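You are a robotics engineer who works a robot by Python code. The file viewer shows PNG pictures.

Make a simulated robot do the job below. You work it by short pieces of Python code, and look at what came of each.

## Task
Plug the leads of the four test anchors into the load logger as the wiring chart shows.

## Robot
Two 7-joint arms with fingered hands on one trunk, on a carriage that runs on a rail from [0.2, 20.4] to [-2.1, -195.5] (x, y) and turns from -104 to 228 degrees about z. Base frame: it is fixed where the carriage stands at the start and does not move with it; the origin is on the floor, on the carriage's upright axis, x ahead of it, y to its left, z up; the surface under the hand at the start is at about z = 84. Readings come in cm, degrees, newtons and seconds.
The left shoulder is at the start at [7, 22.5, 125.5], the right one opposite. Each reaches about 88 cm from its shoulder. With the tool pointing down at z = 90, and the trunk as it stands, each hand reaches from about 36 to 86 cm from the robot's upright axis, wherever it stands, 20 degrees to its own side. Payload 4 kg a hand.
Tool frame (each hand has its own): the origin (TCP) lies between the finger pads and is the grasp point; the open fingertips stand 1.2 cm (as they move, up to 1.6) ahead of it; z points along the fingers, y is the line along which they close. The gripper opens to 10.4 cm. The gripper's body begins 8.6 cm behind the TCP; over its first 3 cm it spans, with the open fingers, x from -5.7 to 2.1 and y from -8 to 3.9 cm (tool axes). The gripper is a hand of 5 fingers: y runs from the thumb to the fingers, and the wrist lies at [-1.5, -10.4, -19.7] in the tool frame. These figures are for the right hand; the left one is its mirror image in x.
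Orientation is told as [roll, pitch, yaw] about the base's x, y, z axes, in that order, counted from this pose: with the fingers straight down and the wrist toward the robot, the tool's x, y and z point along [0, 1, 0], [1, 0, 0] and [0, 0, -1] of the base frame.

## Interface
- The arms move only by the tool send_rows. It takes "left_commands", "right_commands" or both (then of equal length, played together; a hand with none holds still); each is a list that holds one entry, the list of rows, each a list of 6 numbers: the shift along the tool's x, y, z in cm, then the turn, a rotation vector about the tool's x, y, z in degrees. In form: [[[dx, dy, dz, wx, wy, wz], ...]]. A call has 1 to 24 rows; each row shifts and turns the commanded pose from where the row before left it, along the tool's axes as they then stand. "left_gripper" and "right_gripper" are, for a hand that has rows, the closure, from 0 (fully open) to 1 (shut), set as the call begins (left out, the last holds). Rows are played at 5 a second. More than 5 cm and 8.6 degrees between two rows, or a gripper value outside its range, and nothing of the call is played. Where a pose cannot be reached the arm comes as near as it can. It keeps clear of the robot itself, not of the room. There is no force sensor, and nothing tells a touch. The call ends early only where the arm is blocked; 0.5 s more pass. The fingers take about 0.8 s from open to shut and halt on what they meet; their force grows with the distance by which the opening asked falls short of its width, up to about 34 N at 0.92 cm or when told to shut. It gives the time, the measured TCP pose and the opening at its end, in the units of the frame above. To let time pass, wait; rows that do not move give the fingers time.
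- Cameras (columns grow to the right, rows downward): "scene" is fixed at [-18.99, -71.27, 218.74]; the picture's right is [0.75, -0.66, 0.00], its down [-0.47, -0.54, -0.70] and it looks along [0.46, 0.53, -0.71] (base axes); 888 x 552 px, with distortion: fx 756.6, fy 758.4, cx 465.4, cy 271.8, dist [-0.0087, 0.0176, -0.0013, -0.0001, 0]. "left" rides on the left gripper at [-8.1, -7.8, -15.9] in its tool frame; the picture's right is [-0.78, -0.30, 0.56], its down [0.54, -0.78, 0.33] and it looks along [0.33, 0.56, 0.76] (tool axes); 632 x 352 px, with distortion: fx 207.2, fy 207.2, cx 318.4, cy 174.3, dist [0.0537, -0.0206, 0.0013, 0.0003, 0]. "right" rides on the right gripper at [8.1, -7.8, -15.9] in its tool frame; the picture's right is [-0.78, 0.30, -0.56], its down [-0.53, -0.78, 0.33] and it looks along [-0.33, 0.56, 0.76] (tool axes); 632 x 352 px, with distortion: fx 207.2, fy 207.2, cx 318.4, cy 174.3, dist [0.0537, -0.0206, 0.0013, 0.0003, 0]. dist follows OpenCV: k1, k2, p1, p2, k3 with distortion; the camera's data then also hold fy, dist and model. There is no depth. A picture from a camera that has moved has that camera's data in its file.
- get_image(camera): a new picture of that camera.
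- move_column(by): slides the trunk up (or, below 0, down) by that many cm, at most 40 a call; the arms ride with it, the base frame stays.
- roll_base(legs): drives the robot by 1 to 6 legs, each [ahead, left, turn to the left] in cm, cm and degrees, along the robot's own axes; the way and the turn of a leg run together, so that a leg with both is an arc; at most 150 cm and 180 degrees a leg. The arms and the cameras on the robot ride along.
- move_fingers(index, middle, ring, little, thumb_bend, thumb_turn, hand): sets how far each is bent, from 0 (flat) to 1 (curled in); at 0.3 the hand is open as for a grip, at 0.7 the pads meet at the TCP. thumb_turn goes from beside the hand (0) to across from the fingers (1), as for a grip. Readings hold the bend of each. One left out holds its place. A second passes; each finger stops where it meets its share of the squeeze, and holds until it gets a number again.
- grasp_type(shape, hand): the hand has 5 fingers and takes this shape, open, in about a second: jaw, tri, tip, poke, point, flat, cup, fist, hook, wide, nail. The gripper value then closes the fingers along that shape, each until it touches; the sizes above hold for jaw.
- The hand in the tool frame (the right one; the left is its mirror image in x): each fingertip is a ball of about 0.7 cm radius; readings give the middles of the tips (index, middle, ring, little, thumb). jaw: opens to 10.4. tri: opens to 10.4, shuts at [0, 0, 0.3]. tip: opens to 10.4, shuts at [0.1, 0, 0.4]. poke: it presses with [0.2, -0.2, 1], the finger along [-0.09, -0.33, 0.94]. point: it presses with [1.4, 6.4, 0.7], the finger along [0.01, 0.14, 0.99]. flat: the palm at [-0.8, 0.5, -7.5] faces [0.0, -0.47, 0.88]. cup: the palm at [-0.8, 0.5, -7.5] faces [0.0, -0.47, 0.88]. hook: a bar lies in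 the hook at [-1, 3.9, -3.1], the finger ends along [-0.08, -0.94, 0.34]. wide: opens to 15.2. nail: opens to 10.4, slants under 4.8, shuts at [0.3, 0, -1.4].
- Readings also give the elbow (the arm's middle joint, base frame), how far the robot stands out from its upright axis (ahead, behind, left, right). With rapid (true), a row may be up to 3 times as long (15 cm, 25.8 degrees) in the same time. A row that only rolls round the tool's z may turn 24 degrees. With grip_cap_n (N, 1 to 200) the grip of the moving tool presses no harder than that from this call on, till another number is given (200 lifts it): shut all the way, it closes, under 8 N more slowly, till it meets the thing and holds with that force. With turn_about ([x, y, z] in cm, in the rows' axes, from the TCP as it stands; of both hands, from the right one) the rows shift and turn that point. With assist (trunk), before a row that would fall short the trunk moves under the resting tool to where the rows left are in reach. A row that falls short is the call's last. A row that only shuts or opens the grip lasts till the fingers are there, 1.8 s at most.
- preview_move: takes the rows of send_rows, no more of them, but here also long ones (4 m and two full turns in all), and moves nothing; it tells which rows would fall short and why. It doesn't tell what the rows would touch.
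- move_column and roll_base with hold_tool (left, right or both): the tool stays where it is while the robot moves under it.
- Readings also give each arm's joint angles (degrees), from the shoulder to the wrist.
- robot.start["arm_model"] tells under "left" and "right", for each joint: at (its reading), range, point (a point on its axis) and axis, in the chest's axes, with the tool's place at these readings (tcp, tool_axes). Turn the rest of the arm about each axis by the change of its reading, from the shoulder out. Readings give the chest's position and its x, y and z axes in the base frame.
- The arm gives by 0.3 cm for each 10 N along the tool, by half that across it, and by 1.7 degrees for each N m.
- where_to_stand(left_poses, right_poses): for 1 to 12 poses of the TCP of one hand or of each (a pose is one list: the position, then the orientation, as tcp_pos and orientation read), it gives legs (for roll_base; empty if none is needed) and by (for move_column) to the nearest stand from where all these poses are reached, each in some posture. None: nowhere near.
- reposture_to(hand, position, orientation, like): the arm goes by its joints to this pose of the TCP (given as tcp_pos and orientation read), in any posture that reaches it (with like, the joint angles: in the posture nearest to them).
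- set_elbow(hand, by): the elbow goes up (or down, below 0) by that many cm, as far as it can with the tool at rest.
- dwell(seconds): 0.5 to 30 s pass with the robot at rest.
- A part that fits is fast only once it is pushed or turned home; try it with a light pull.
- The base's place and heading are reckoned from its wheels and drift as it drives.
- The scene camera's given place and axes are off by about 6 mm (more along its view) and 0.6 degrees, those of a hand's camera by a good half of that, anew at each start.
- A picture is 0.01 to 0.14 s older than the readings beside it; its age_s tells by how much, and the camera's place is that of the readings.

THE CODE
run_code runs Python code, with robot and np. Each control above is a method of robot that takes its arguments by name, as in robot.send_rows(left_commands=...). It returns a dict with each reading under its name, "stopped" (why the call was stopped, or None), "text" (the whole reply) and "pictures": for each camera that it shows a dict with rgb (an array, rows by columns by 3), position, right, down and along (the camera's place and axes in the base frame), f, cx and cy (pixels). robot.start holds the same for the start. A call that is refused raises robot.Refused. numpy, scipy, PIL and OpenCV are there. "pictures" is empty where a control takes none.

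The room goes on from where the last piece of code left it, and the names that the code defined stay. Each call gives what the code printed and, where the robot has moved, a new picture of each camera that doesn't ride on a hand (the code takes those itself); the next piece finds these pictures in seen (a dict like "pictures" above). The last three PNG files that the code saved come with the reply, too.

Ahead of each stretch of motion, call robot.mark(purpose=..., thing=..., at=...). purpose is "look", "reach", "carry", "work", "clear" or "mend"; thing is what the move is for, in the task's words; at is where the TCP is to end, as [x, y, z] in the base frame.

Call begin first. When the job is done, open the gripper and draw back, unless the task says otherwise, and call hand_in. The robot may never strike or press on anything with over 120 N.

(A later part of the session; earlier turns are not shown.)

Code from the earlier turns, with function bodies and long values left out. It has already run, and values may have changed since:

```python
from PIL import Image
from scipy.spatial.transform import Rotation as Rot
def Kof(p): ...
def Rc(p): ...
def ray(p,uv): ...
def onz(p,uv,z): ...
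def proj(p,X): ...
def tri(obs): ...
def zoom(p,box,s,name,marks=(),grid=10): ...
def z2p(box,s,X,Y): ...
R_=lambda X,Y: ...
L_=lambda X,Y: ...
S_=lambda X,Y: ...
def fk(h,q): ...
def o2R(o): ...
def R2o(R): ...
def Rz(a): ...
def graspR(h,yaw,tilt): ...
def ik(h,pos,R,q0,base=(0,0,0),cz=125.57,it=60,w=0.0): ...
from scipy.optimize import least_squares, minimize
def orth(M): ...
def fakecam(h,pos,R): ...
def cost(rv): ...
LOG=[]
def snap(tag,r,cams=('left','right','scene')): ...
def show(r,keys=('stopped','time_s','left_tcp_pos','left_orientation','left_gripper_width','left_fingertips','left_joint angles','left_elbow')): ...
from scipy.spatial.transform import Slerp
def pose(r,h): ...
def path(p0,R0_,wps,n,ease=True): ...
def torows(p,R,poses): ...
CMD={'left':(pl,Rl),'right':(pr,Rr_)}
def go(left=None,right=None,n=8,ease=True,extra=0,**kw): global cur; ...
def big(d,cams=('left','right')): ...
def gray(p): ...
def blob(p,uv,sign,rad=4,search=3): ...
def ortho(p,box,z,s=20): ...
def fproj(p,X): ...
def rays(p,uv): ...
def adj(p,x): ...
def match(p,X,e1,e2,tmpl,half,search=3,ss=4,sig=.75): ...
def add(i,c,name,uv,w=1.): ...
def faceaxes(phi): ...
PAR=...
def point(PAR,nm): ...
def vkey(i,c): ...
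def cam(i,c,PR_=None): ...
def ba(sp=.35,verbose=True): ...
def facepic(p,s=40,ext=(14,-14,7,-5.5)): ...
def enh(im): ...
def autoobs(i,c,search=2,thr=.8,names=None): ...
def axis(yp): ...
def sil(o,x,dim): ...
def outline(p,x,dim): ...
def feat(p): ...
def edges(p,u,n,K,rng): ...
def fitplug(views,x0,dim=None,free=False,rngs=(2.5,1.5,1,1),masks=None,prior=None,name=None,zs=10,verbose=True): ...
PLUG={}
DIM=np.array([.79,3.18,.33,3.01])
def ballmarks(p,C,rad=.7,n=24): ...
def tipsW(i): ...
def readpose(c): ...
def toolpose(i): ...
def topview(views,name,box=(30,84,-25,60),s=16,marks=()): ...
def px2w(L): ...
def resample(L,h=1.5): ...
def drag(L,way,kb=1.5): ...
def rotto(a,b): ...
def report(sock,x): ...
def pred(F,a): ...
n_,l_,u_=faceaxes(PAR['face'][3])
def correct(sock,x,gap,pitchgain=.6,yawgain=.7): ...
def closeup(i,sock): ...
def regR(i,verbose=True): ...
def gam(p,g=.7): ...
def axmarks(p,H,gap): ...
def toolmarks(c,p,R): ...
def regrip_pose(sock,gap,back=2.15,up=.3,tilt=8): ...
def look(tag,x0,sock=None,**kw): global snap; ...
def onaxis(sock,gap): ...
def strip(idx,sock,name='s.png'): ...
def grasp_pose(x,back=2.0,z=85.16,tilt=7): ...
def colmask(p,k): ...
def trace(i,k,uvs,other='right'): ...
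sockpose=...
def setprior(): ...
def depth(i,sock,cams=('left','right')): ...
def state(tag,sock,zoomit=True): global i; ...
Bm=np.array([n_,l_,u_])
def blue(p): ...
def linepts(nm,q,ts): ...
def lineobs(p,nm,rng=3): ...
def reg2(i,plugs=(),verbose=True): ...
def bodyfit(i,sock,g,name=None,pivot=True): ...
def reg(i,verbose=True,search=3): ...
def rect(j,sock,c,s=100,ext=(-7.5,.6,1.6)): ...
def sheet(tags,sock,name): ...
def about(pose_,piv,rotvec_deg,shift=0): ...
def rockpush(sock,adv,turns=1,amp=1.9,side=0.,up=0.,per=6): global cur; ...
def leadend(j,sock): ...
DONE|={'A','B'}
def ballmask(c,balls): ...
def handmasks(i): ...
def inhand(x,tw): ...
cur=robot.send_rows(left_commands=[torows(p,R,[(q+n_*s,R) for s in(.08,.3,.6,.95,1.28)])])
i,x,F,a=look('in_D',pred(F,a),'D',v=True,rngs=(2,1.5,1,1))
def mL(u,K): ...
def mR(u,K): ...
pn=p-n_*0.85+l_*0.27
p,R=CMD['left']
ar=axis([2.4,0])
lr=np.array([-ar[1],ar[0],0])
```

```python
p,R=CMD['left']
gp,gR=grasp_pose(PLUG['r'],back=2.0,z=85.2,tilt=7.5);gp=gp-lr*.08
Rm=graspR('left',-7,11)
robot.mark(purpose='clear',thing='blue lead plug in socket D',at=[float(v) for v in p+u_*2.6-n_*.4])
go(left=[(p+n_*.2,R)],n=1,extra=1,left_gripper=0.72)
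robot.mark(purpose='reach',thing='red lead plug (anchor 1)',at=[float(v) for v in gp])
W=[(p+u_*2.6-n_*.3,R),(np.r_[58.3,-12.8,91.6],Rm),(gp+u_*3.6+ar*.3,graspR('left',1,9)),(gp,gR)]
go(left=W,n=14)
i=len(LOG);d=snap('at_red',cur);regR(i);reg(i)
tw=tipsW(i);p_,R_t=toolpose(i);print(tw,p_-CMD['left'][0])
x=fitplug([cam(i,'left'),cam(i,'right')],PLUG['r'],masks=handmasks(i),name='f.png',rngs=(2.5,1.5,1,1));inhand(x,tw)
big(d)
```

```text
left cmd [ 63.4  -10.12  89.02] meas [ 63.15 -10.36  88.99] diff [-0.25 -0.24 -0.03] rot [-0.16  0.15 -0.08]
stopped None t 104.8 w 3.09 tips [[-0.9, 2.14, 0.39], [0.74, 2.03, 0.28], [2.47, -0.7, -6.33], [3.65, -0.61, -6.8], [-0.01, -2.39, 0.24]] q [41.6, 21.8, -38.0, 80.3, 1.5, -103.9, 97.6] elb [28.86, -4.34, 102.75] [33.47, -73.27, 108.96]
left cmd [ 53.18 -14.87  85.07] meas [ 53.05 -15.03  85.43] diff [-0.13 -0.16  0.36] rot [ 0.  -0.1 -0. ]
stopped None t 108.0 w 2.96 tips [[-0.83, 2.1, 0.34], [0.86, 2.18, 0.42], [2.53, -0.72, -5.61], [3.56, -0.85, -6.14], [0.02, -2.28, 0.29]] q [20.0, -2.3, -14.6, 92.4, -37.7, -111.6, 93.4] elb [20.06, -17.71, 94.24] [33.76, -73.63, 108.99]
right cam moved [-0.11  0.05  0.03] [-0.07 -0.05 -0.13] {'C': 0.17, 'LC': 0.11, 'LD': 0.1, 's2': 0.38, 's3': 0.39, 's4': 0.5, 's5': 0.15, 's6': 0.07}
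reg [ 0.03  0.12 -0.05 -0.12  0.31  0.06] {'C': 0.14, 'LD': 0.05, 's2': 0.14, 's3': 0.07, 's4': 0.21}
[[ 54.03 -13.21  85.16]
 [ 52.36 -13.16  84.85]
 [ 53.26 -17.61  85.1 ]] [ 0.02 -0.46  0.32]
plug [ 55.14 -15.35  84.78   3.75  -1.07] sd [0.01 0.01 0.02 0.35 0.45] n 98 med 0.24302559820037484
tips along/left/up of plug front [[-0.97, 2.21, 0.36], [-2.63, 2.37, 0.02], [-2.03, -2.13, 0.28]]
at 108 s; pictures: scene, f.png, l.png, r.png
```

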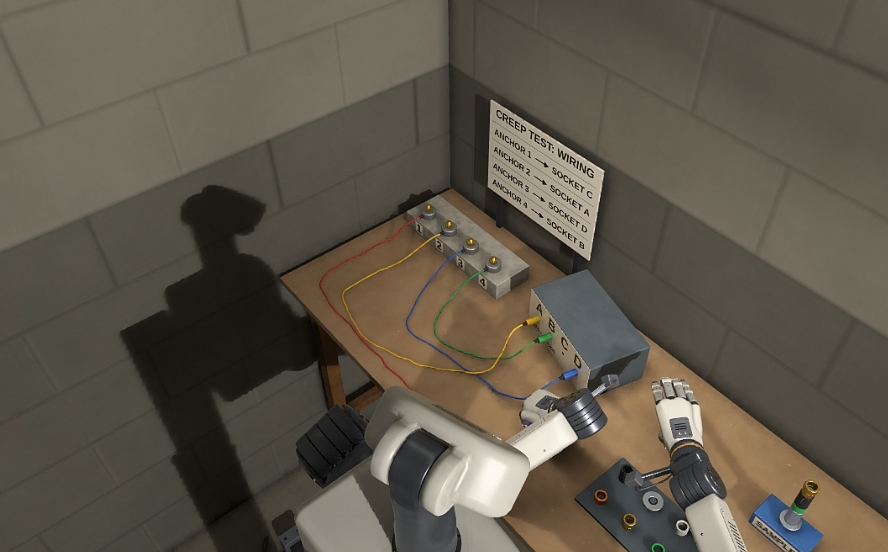

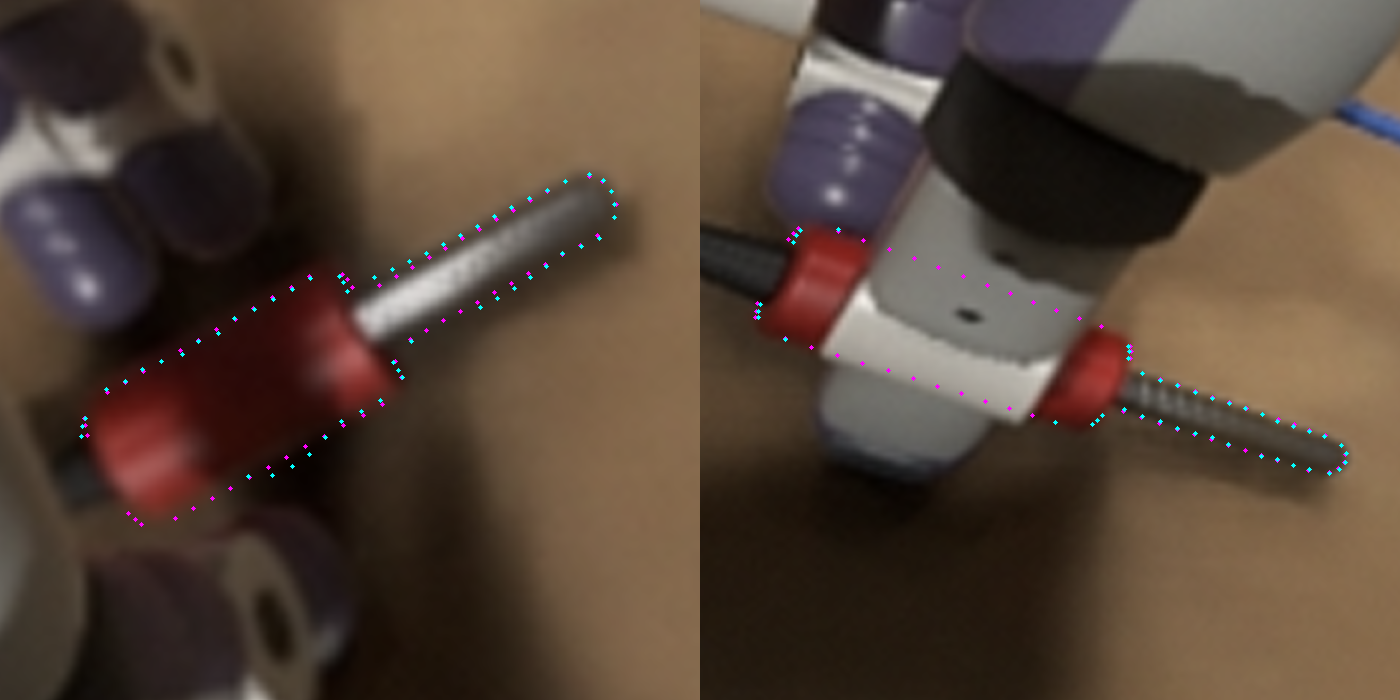

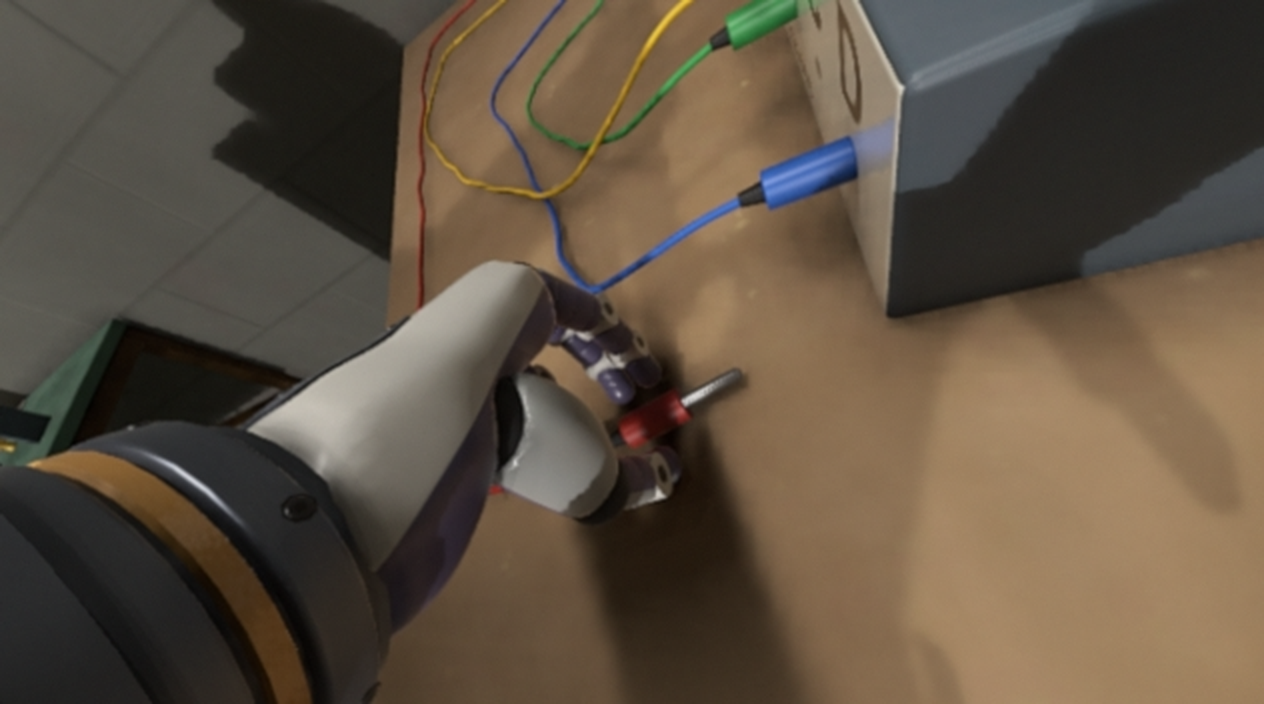

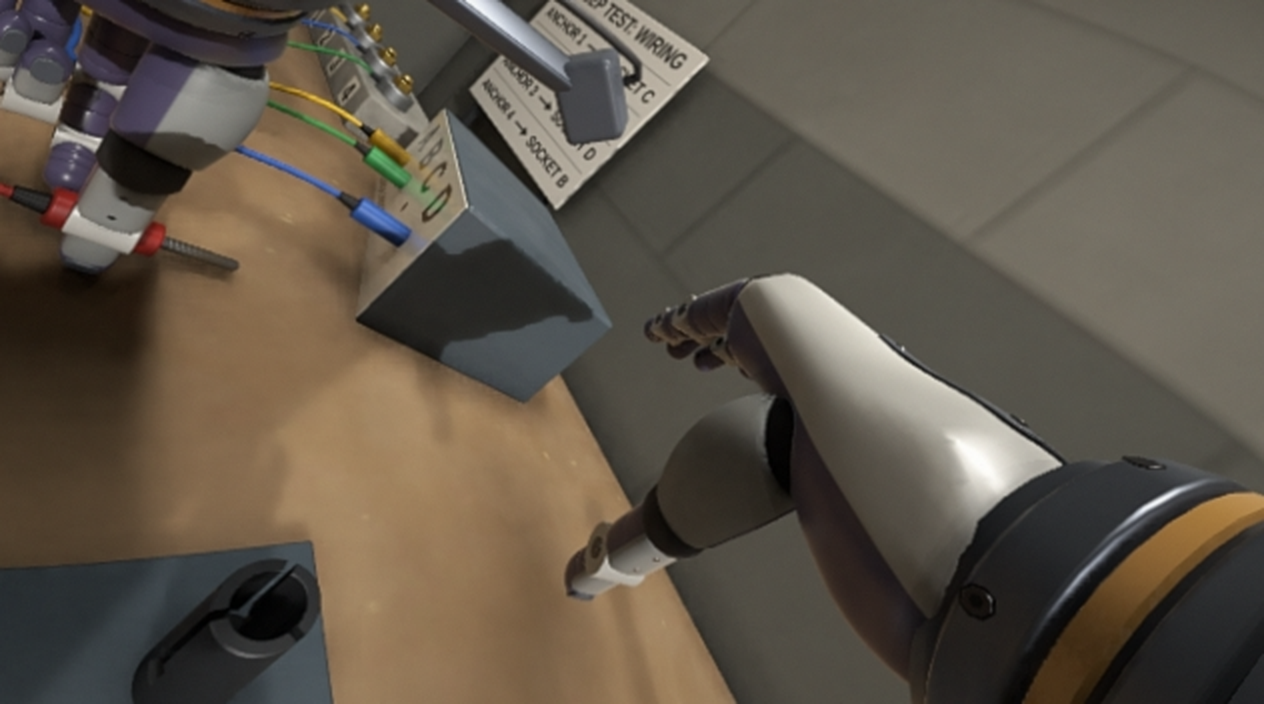

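```python
p,R=CMD['left']
robot.mark(purpose='reach',thing='red lead plug (anchor 1)',at=[float(v) for v in p-u_*.13])
go(left=[(p-u_*.13+lr*.05,R)],n=1,extra=2,left_gripper=1.0,grip_cap_n=13)
i=len(LOG);d=snap('grip_red',cur);regR(i,False);reg(i,verbose=False)
tw=tipsW(i);p_,R_t=toolpose(i);print(tw,p_-CMD['left'][0])
x=fitplug([cam(i,'left'),cam(i,'right')],x,masks=handmasks(i),name='f.png',rngs=(2.5,1.5,1,1));inhand(x,tw)
F=R_t.T@(x[:3]-p_);a=R_t.T@axis(x[3:5]);print(F,np.degrees([np.arctan2(a[1],-a[0]),np.arctan2(a[2],-a[0])]))
topview([(i-1,'left'),(i-1,'scene')],'o.png',box=(28,72,-25,20),s=22)
```

```text
left cmd [ 53.17 -14.82  84.94] meas [ 53.01 -14.93  85.32] diff [-0.16 -0.11  0.38] rot [ 0.11 -0.3  -0.3 ]
stopped None t 109.1 w 1.3 tips [[-0.92, 1.42, 0.45], [0.92, 1.36, 0.45], [2.53, -0.72, -5.61], [3.56, -0.85, -6.14], [-0.01, -1.57, 0.3]] q [19.9, -2.1, -14.5, 92.7, -37.7, -111.5, 93.3] elb [19.84, -17.63, 94.17] [33.76, -73.63, 108.99]
[[ 54.06 -13.65  85.05]
 [ 52.23 -13.75  84.81]
 [ 53.19 -16.66  85.08]] [-0.06 -0.27  0.44]
plug [ 55.09 -15.4   85.04  -2.71   3.94] sd [0.01 0.02 0.02 0.38 0.46] n 86 med 0.24741959582750142
tips along/left/up of plug front [[-1.11, 1.7, 0.09], [-2.94, 1.51, -0.03], [-1.83, -1.35, 0.17]]
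[-1.91 -0.35  0.6 ] [-3.85  3.79]
at 109 s; pictures: scene, f.png, o.png
```

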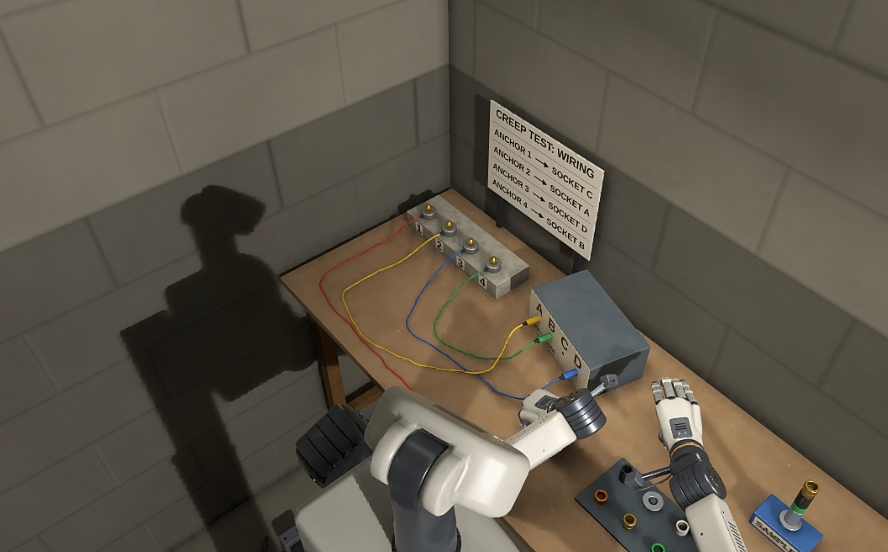

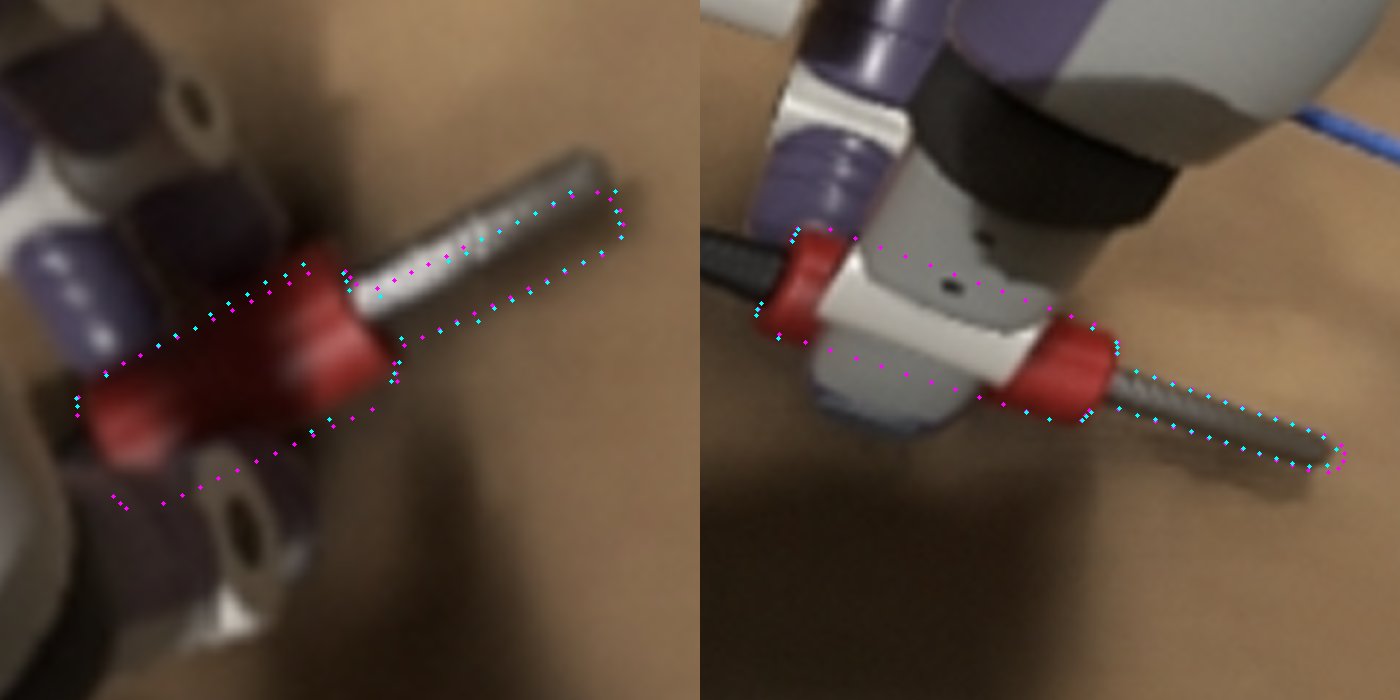

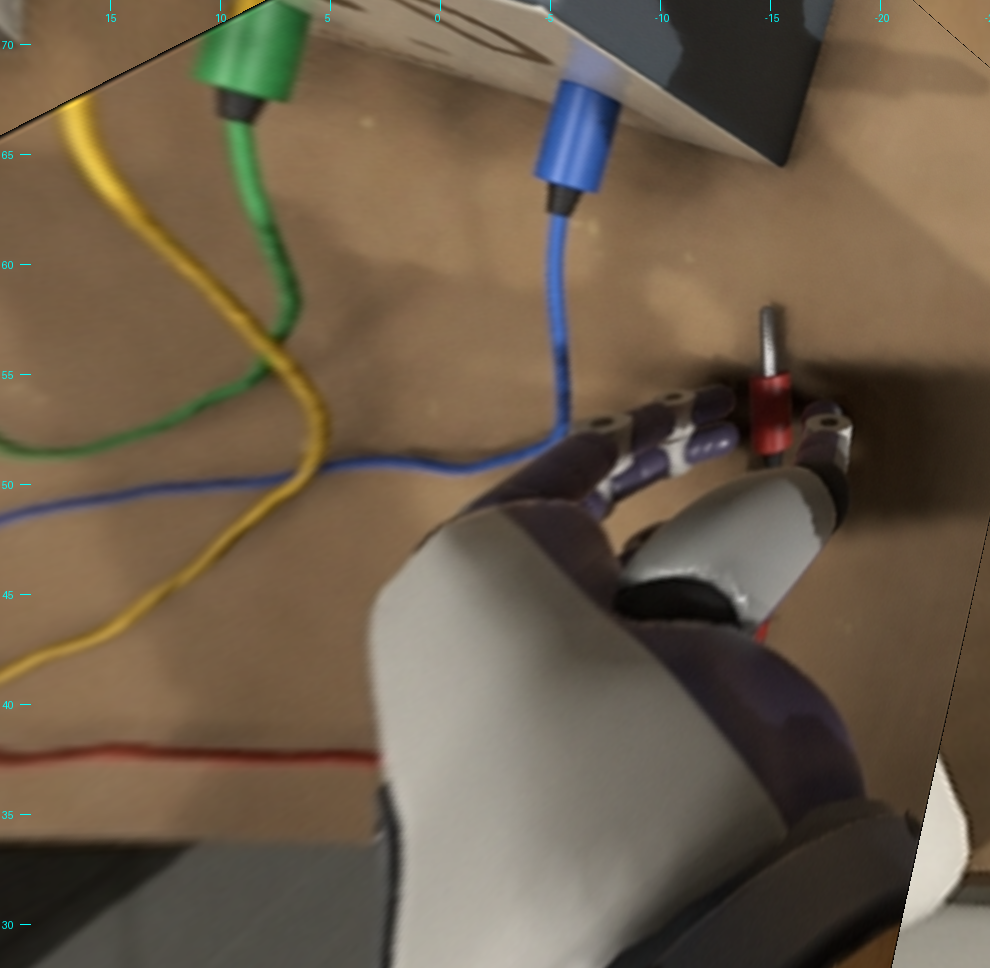

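```python
x=fitplug([cam(i,'left'),cam(i,'right')],[55.16,-15.05,84.75,2,0],masks=handmasks(i),name='f.png',rngs=(1.25,1,1));inhand(x,tw)
F=R_t.T@(x[:3]-p_);a=R_t.T@axis(x[3:5]);print(F,np.degrees([np.arctan2(a[1],-a[0]),np.arctan2(a[2],-a[0])]))
p,R=CMD['left']
F1=np.array([-1.87,-.2,.85]);a1=np.array([-1,np.tan(np.radians(-1)),np.tan(np.radians(9.5))]);a1/=np.linalg.norm(a1)
t3=sockpose('C',F1,a1,1.8);t0=sockpose('C',F1,a1,-3.8);print(t3[0])
W=[(p+u_*1.6,graspR('left',1.4,8)),(np.r_[53.9,-11.6,90.2],graspR('left',-4,11)),(np.r_[56.2,-5.2,90.6],graspR('left',-12,11)),t3]
r=robot.preview_move(left_commands=[torows(p,R,path(p,R,W,13)+path(*t3,[t0],3))]);print(r['text'])
```

```text
plug [ 55.15 -15.02  84.75   3.88   0.24] sd [0.01 0.01 0.02 0.36 0.41] n 96 med 0.1981087811867621
tips along/left/up of plug front [[-1.0, 1.44, 0.3], [-2.82, 1.47, 0.06], [-2.06, -1.5, 0.34]]
[-1.94  0.03  0.89] [2.76 7.49]
[60.54 -3.54 89.34]
every row is in reach
left fingertips at the last pose, as now bent (base frame): [[67.1, -4.2, 89.2], [65.3, -3.8, 88.9], [62.3, -5.1, 94.5], [61.2, -4.8, 95.0], [65.4, -6.7, 89.1]]
at 109 s; pictures: scene, f.png
```

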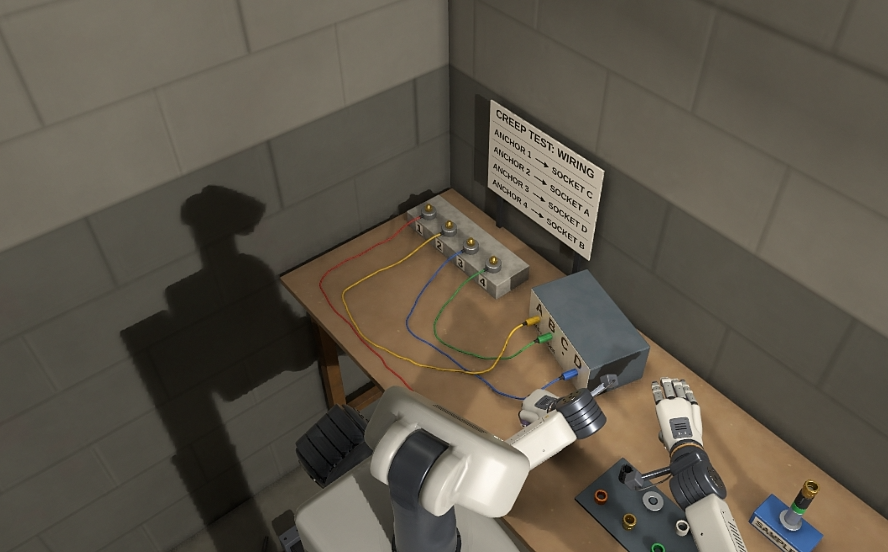

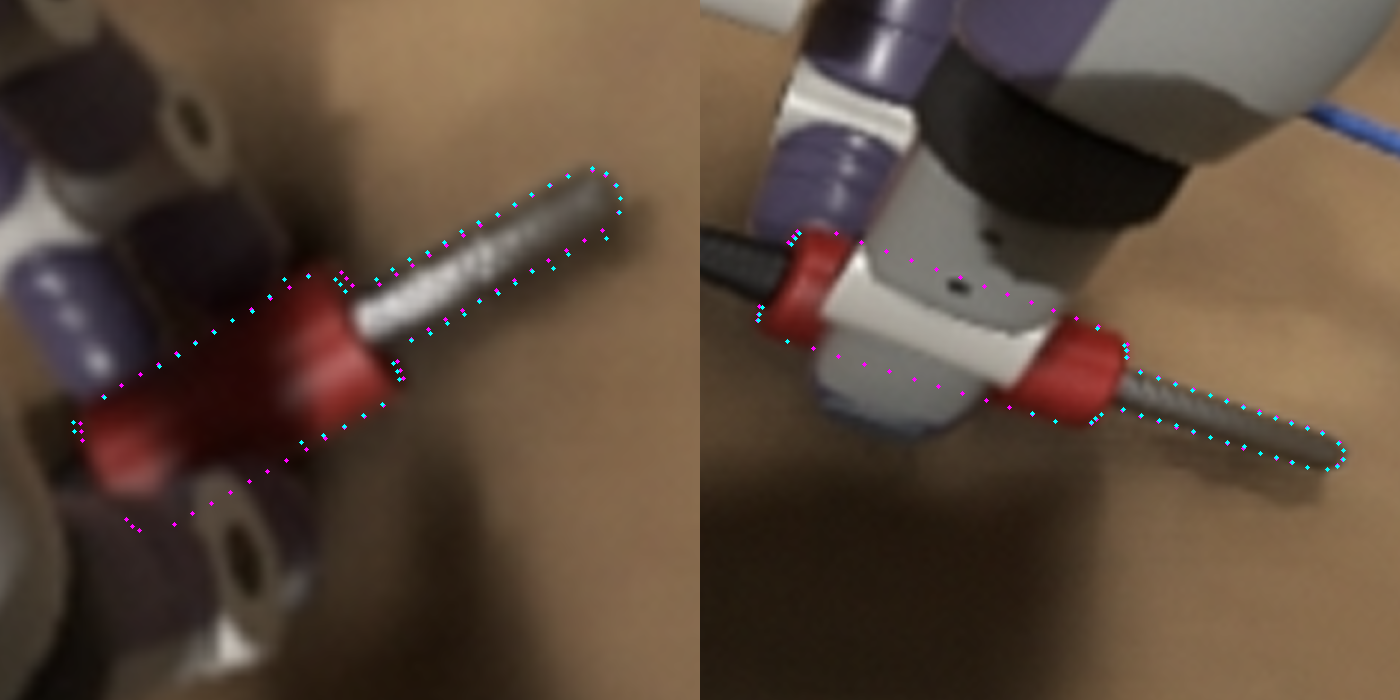

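```python
F1=np.array([-1.9,-.1,.92]);a1=np.array([-1,np.tan(np.radians(1)),np.tan(np.radians(9.5))]);a1/=np.linalg.norm(a1)
t3=sockpose('C',F1,a1,1.7);W[-1]=t3
robot.mark(purpose='carry',thing='red lead plug (anchor 1) to socket C',at=[float(v) for v in t3[0]])
ps=[(p,R)]+path(p,R,W,14)
cur=robot.send_rows(left_commands=[torows(p,R,ps)]);CMD['left']=ps[-1]
print(cur['stopped'],cur['time_s'],cur['left_gripper_width'],cur['left_fingertips'],cur['left_joint angles'],cur['left_elbow'])
i,x,F,a=look('pre_C',pred(F1,a1),'C',v=True,rngs=(3,2,1.25,1,1))
inhand(x,tipsW(i));sheet(['pre_C'],'C','x.png')
```

```text
None 112.6 1.3 [[-0.83, 1.3, 0.36], [0.86, 1.34, 0.27], [2.65, -0.52, -6.54], [3.7, -0.69, -7.11], [-0.06, -1.2, 0.3]] [27.0, 11.5, -6.5, 90.5, -20.3, -97.8, 72.7] [23.56, -9.18, 96.56]
reg [-0.06  0.01 -0.09 -0.07  0.07 -0.08] {'LC': 0.09, 'LD': 0.04, 's3': 0.45, 's9': 0.06, 's10': 0.34}
tool [60.58 -3.85 89.71] vs cmd (in,left,up) [ 0.06 -0.25  0.31] rot [-0.13 -0.2   0.12] nobs 5
plug [ 62.57  -4.31  89.22 -14.99  -0.23] sd [0.01 0.01 0.02 0.44 0.53] n 84 med 0.21432979072313024
in hand: front [-1.92  0.14  0.83] yaw/pitch in tool [1.92 9.93]
tip (in,left,up) [-1.7   0.3   0.26] front [-4.71  0.24  0.28] yaw err 1.03 pitch -0.23
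trunk pushed (in,left,up) [-0.04  0.05  0.05] [-0.37, -38.35, 125.5]
tips along/left/up of plug front [[-1.12, 1.2, 0.27], [-2.8, 1.29, 0.07], [-1.97, -1.28, 0.2]]
at 113 s; pictures: scene, p.png, c.png, x.png
```

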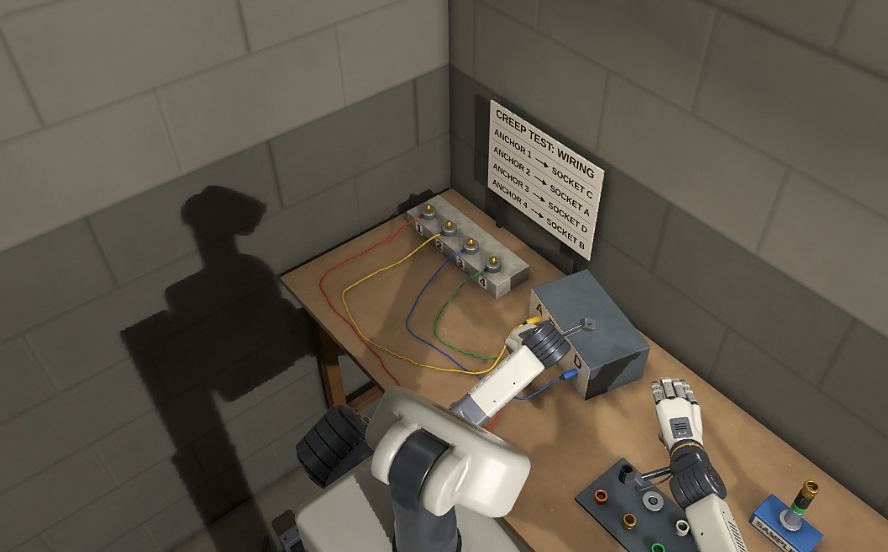

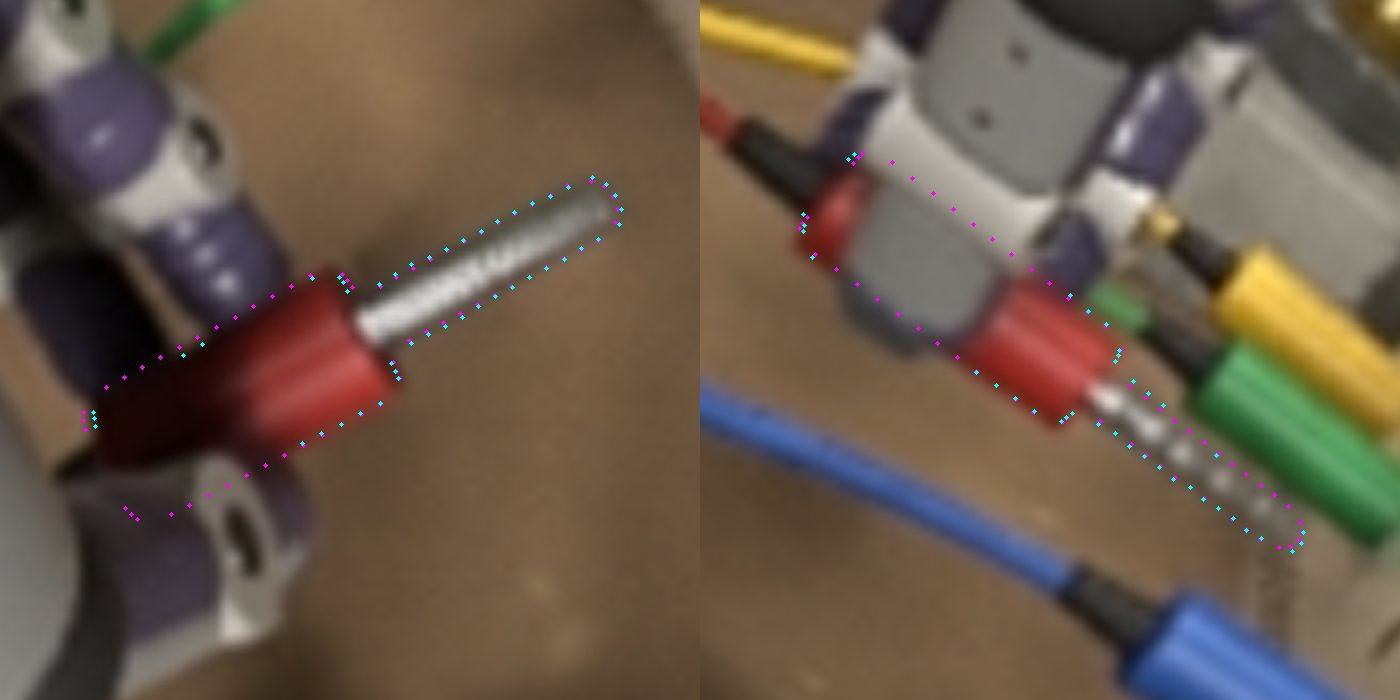

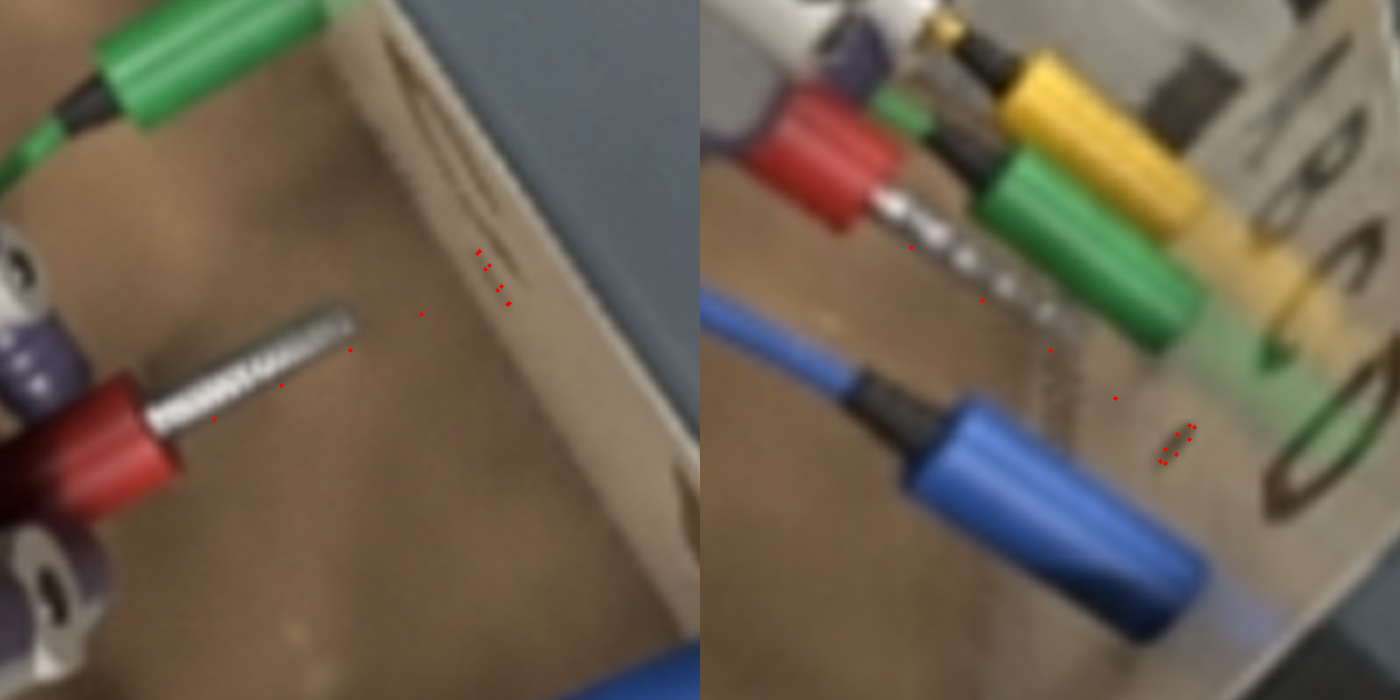

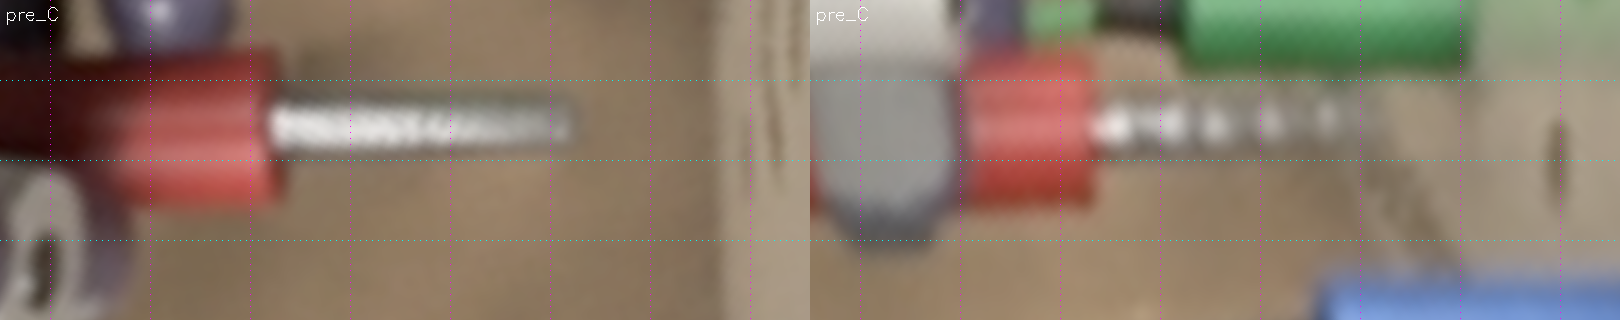

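```python
t=correct('C',x,0.25,pitchgain=.5,yawgain=.5)
robot.mark(purpose='carry',thing='red lead plug (anchor 1) to socket C',at=[float(v) for v in t[0]])
go(left=[t],n=4)
i,x,F,a=look('mouth_C',pred(F,a),'C',v=True,rngs=(2,1.25,1,1))
inhand(x,tipsW(i));sheet(['pre_C','mouth_C'],'C','x.png')
```

```text
left cmd [61.92 -4.23 89.13] meas [61.69 -4.42 89.31] diff [-0.23 -0.19  0.18] rot [-0.11  0.05  0.12]
stopped None t 113.7 w 1.29 tips [[-0.83, 1.3, 0.36], [0.86, 1.34, 0.27], [2.65, -0.52, -6.54], [3.7, -0.69, -7.11], [-0.06, -1.2, 0.3]] q [28.7, 11.9, -8.7, 87.4, -19.3, -96.8, 74.5] elb [24.14, -8.98, 97.33] [33.18, -73.42, 108.63]
reg [ 0.09 -0.01 -0.01 -0.02  0.   -0.09] {'s3': 0.22, 's9': 0.22}
tool [61.78 -4.58 89.3 ] vs cmd (in,left,up) [-0.04 -0.37  0.17] rot [-0.06 -0.16  0.3 ] nobs 2
plug [ 63.73  -5.09  88.84 -15.76   0.19] sd [0.01 0.01 0.01 0.45 0.44] n 92 med 0.2248235376896859
in hand: front [-1.91  0.09  0.8 ] yaw/pitch in tool [1.48 9.59]
tip (in,left,up) [-0.37 -0.18 -0.09] front [-3.38 -0.19 -0.1 ] yaw err 0.26 pitch 0.19
trunk pushed (in,left,up) [-0.05  0.04 -0.05] [-0.43, -38.31, 125.63]
tips along/left/up of plug front [[-1.11, 1.24, 0.25], [-2.79, 1.32, 0.05], [-1.94, -1.24, 0.18]]
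at 114 s; pictures: scene, p.png, c.png, x.png
```

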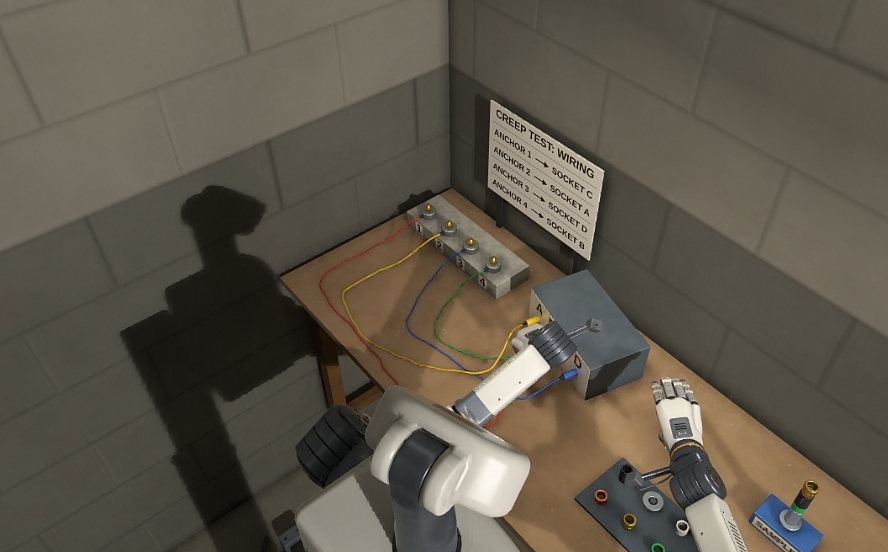

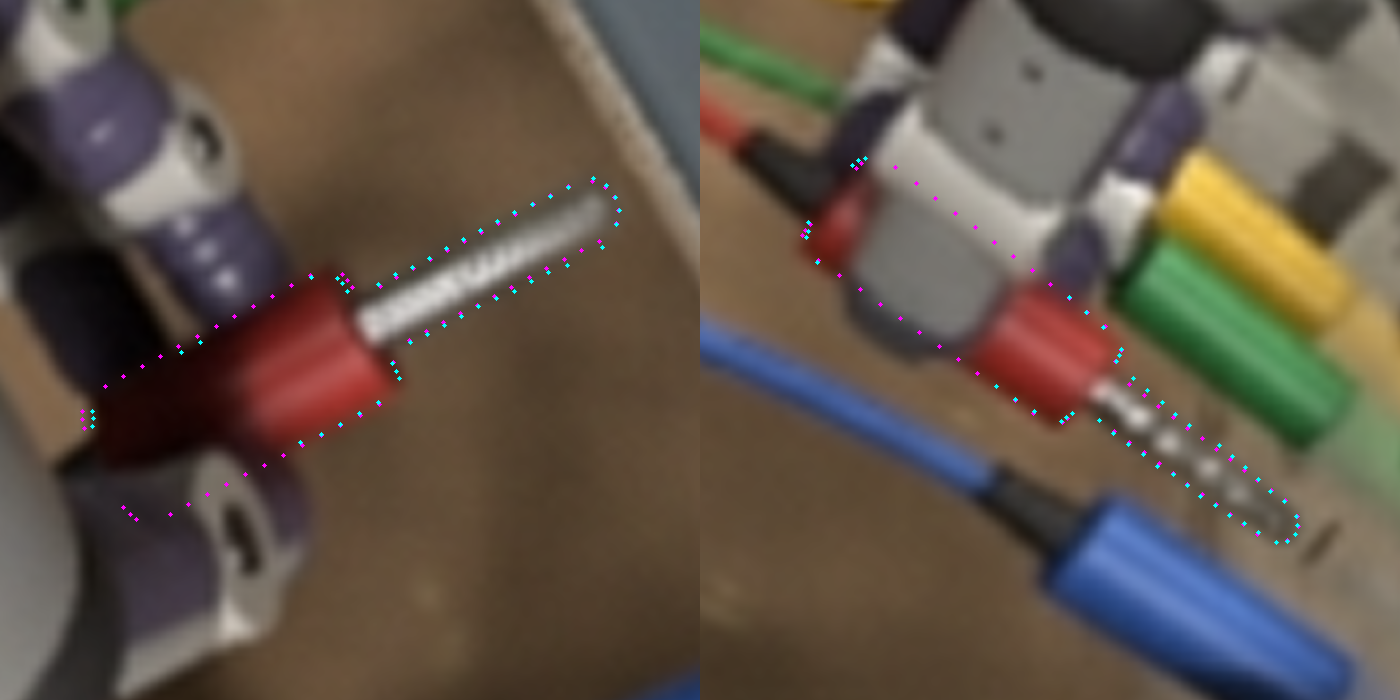

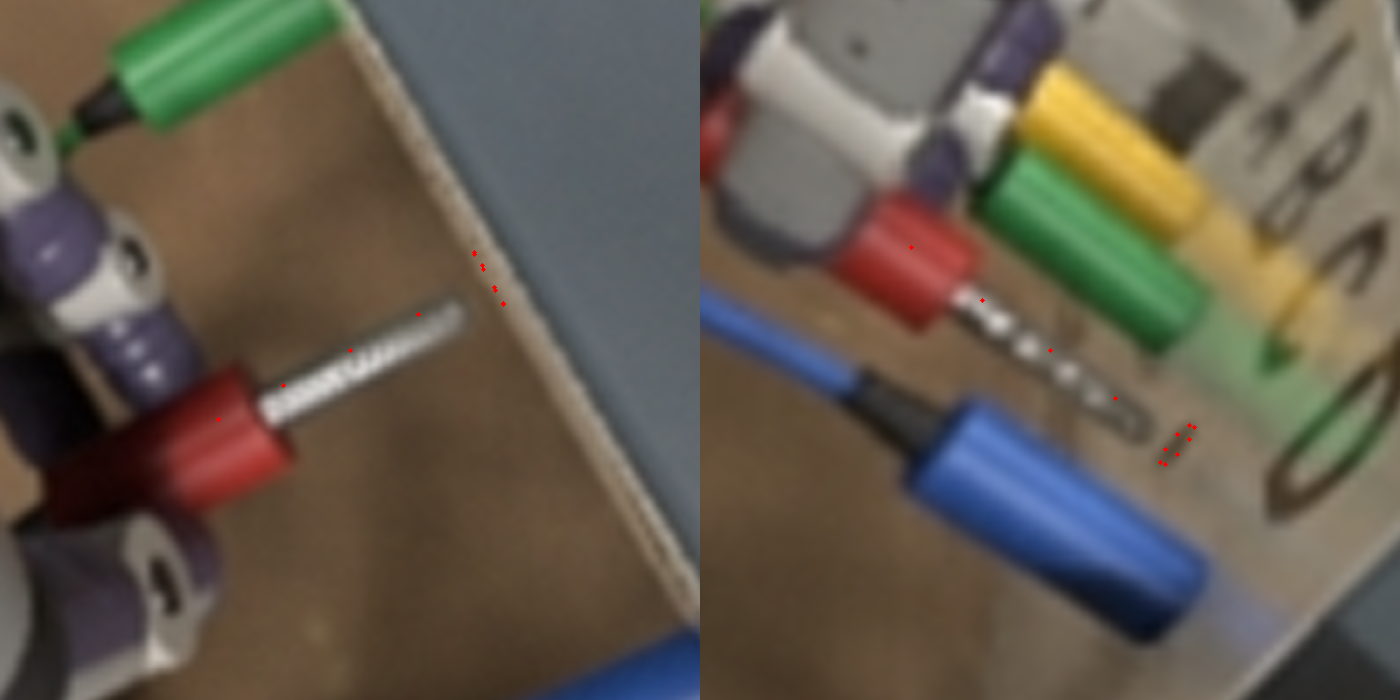

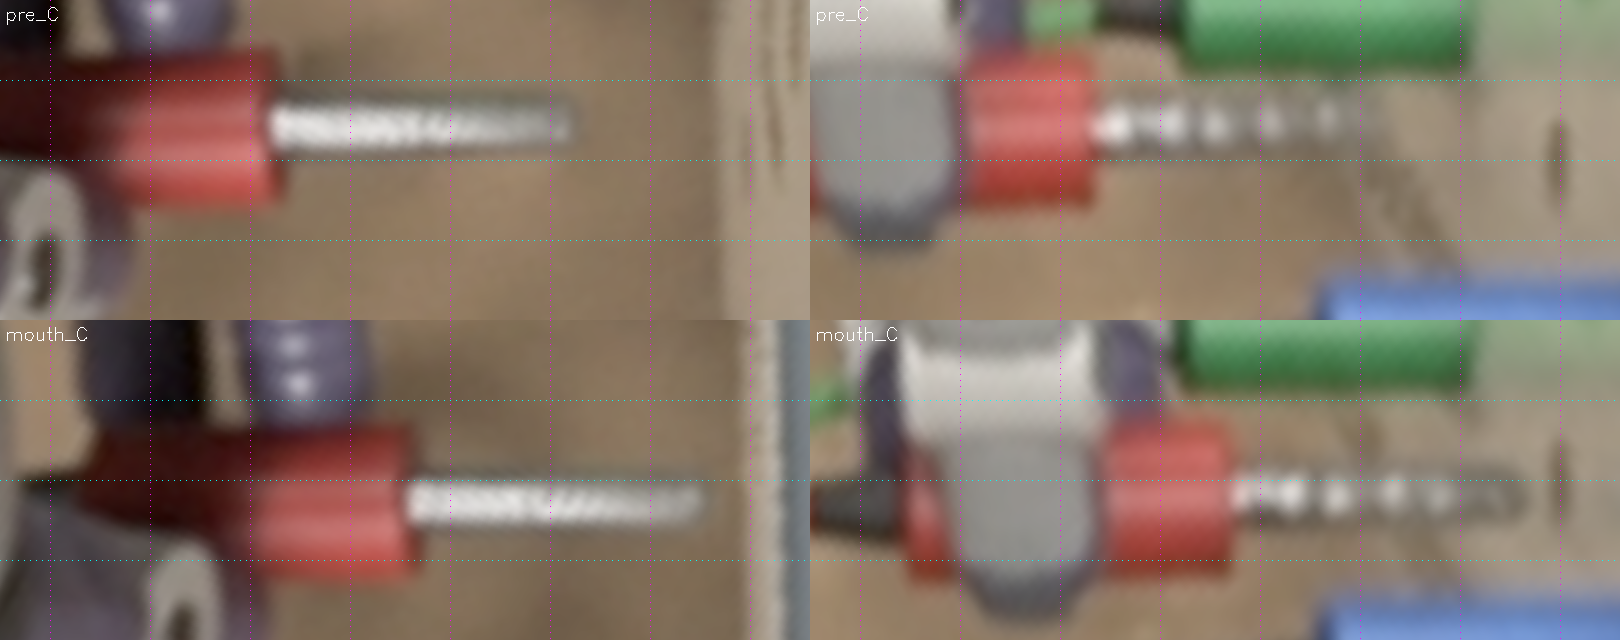

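```python
def refcheck(j,socks='BD'):
    out={}
    for s in socks:
        for c in('left','right'):
            p=cam(j,c);x0=onaxis(s,0);offs=[]
            d=0.
            for rng in(2.5,1.5,1):
                xx=x0.copy();xx[:3]+=d*(l_ if c=='left' else u_)
                u,n,K=outline(p,xx,DIM);e,ok=edges(p,u,n,K,rng);X=sil(p['position'],xx,DIM)[0];dep=(X-point(PAR,s))@n_
                ok&=(dep<-.7)&(dep>-3.0)&(K==K[np.argmin(abs(dep+1.7))])|((dep<-.7)&(dep>-3.0)&ok)
                def res(z):
                    y=x0.copy();y[:3]+=z[0]*(l_ if c=='left' else u_);return (((outline(p,y,DIM)[0]-e)*n).sum(1)/.25)[ok]
                if ok.sum()<3: d=np.nan;break
                d=least_squares(res,[d],loss='cauchy').x[0]
            out[s+c]=(round(float(d),3),int(ok.sum()))
    return out
print('pre',refcheck(i-1));print('mouth',refcheck(i))
Image.fromarray(np.vstack([np.hstack([rect(j,s,'left') for s in 'BCD']) for j in(i-1,i)])).resize((1620,427)).save('x.png')
```

```text
pre {'Bleft': (0.028, 20), 'Bright': (0.008, 20), 'Dleft': (-0.013, 20), 'Dright': (0.02, 20)}
mouth {'Bleft': (0.035, 20), 'Bright': (0.032, 20), 'Dleft': (-0.02, 20), 'Dright': (0.014, 20)}
at 114 s; pictures: x.png
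```

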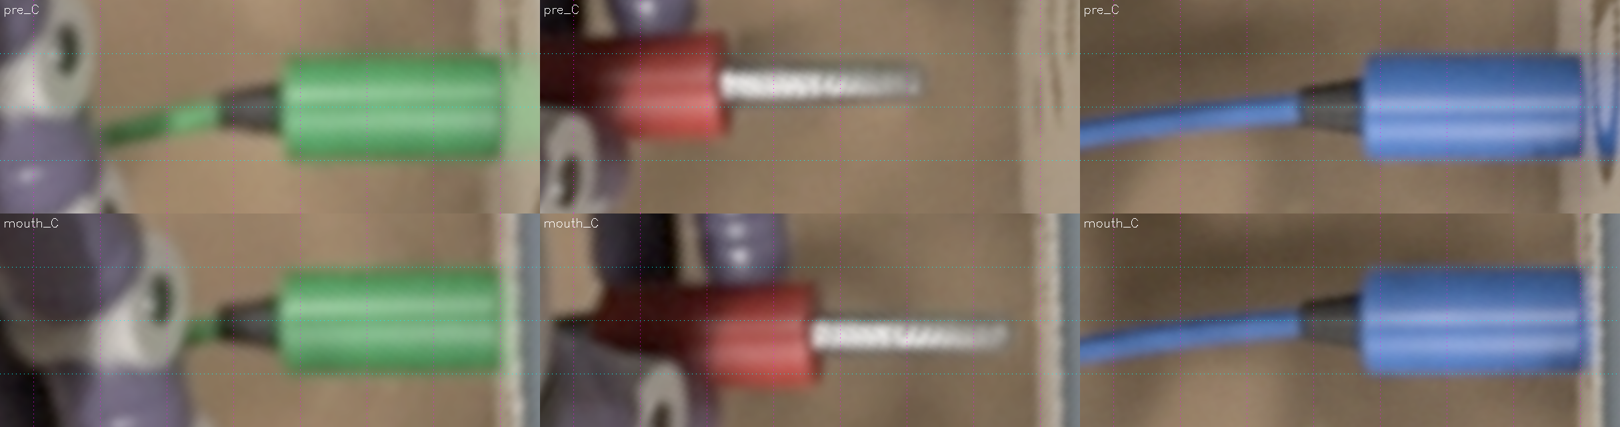

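```python
p,R=CMD['left'];q=p+l_*.15+u_*.08
robot.mark(purpose='work',thing='red lead plug into socket C',at=[float(v) for v in q+n_*1.45])
cur=robot.send_rows(left_commands=[torows(p,R,[(q+n_*s,R) for s in(.12,.4,.75,1.1,1.45)])]);CMD['left']=(q+n_*1.45,R)
print(cur['stopped'],cur['time_s'],cur['left_gripper_width'],cur['left_fingertips'])
i,x,F,a=look('in_C',pred(F,a),'C',v=True,rngs=(2,1.5,1,1))
inhand(x,tipsW(i));sheet(['mouth_C','in_C'],'C','x.png');print(refcheck(i))
```

```text
None 115.2 1.29 [[-0.83, 1.3, 0.36], [0.86, 1.34, 0.27], [2.65, -0.52, -6.54], [3.7, -0.69, -7.11], [0.13, -1.13, 0.17]]
reg [ 0.07  0.03 -0.02 -0.02  0.03 -0.01] {'s3': 0.06}
tool [63.27 -4.81 89.36] vs cmd (in,left,up) [ 0.01 -0.33  0.15] rot [-0.04 -0.05  0.47] nobs 1
plug [ 65.11  -5.3   88.89 -13.37  -0.01] sd [0.01 0.03 0.02 1.1  0.67] n 55 med 0.24345995332236764
in hand: front [-1.8   0.08  0.79] yaw/pitch in tool [3.73 9.68]
tip (in,left,up) [ 1.01  0.13 -0.05] front [-2.   -0.01 -0.05] yaw err 2.65 pitch -0.01
trunk pushed (in,left,up) [-0.06  0.04  0.04] [-0.48, -38.28, 125.63]
tips along/left/up of plug front [[-0.94, 1.29, 0.26], [-2.62, 1.43, 0.06], [-2.07, -1.08, 0.28]]
{'Bleft': (0.04, 20), 'Bright': (-0.008, 18), 'Dleft': (-0.036, 20), 'Dright': (-0.022, 20)}
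at 115 s; pictures: scene, p.png, c.png, x.png
```

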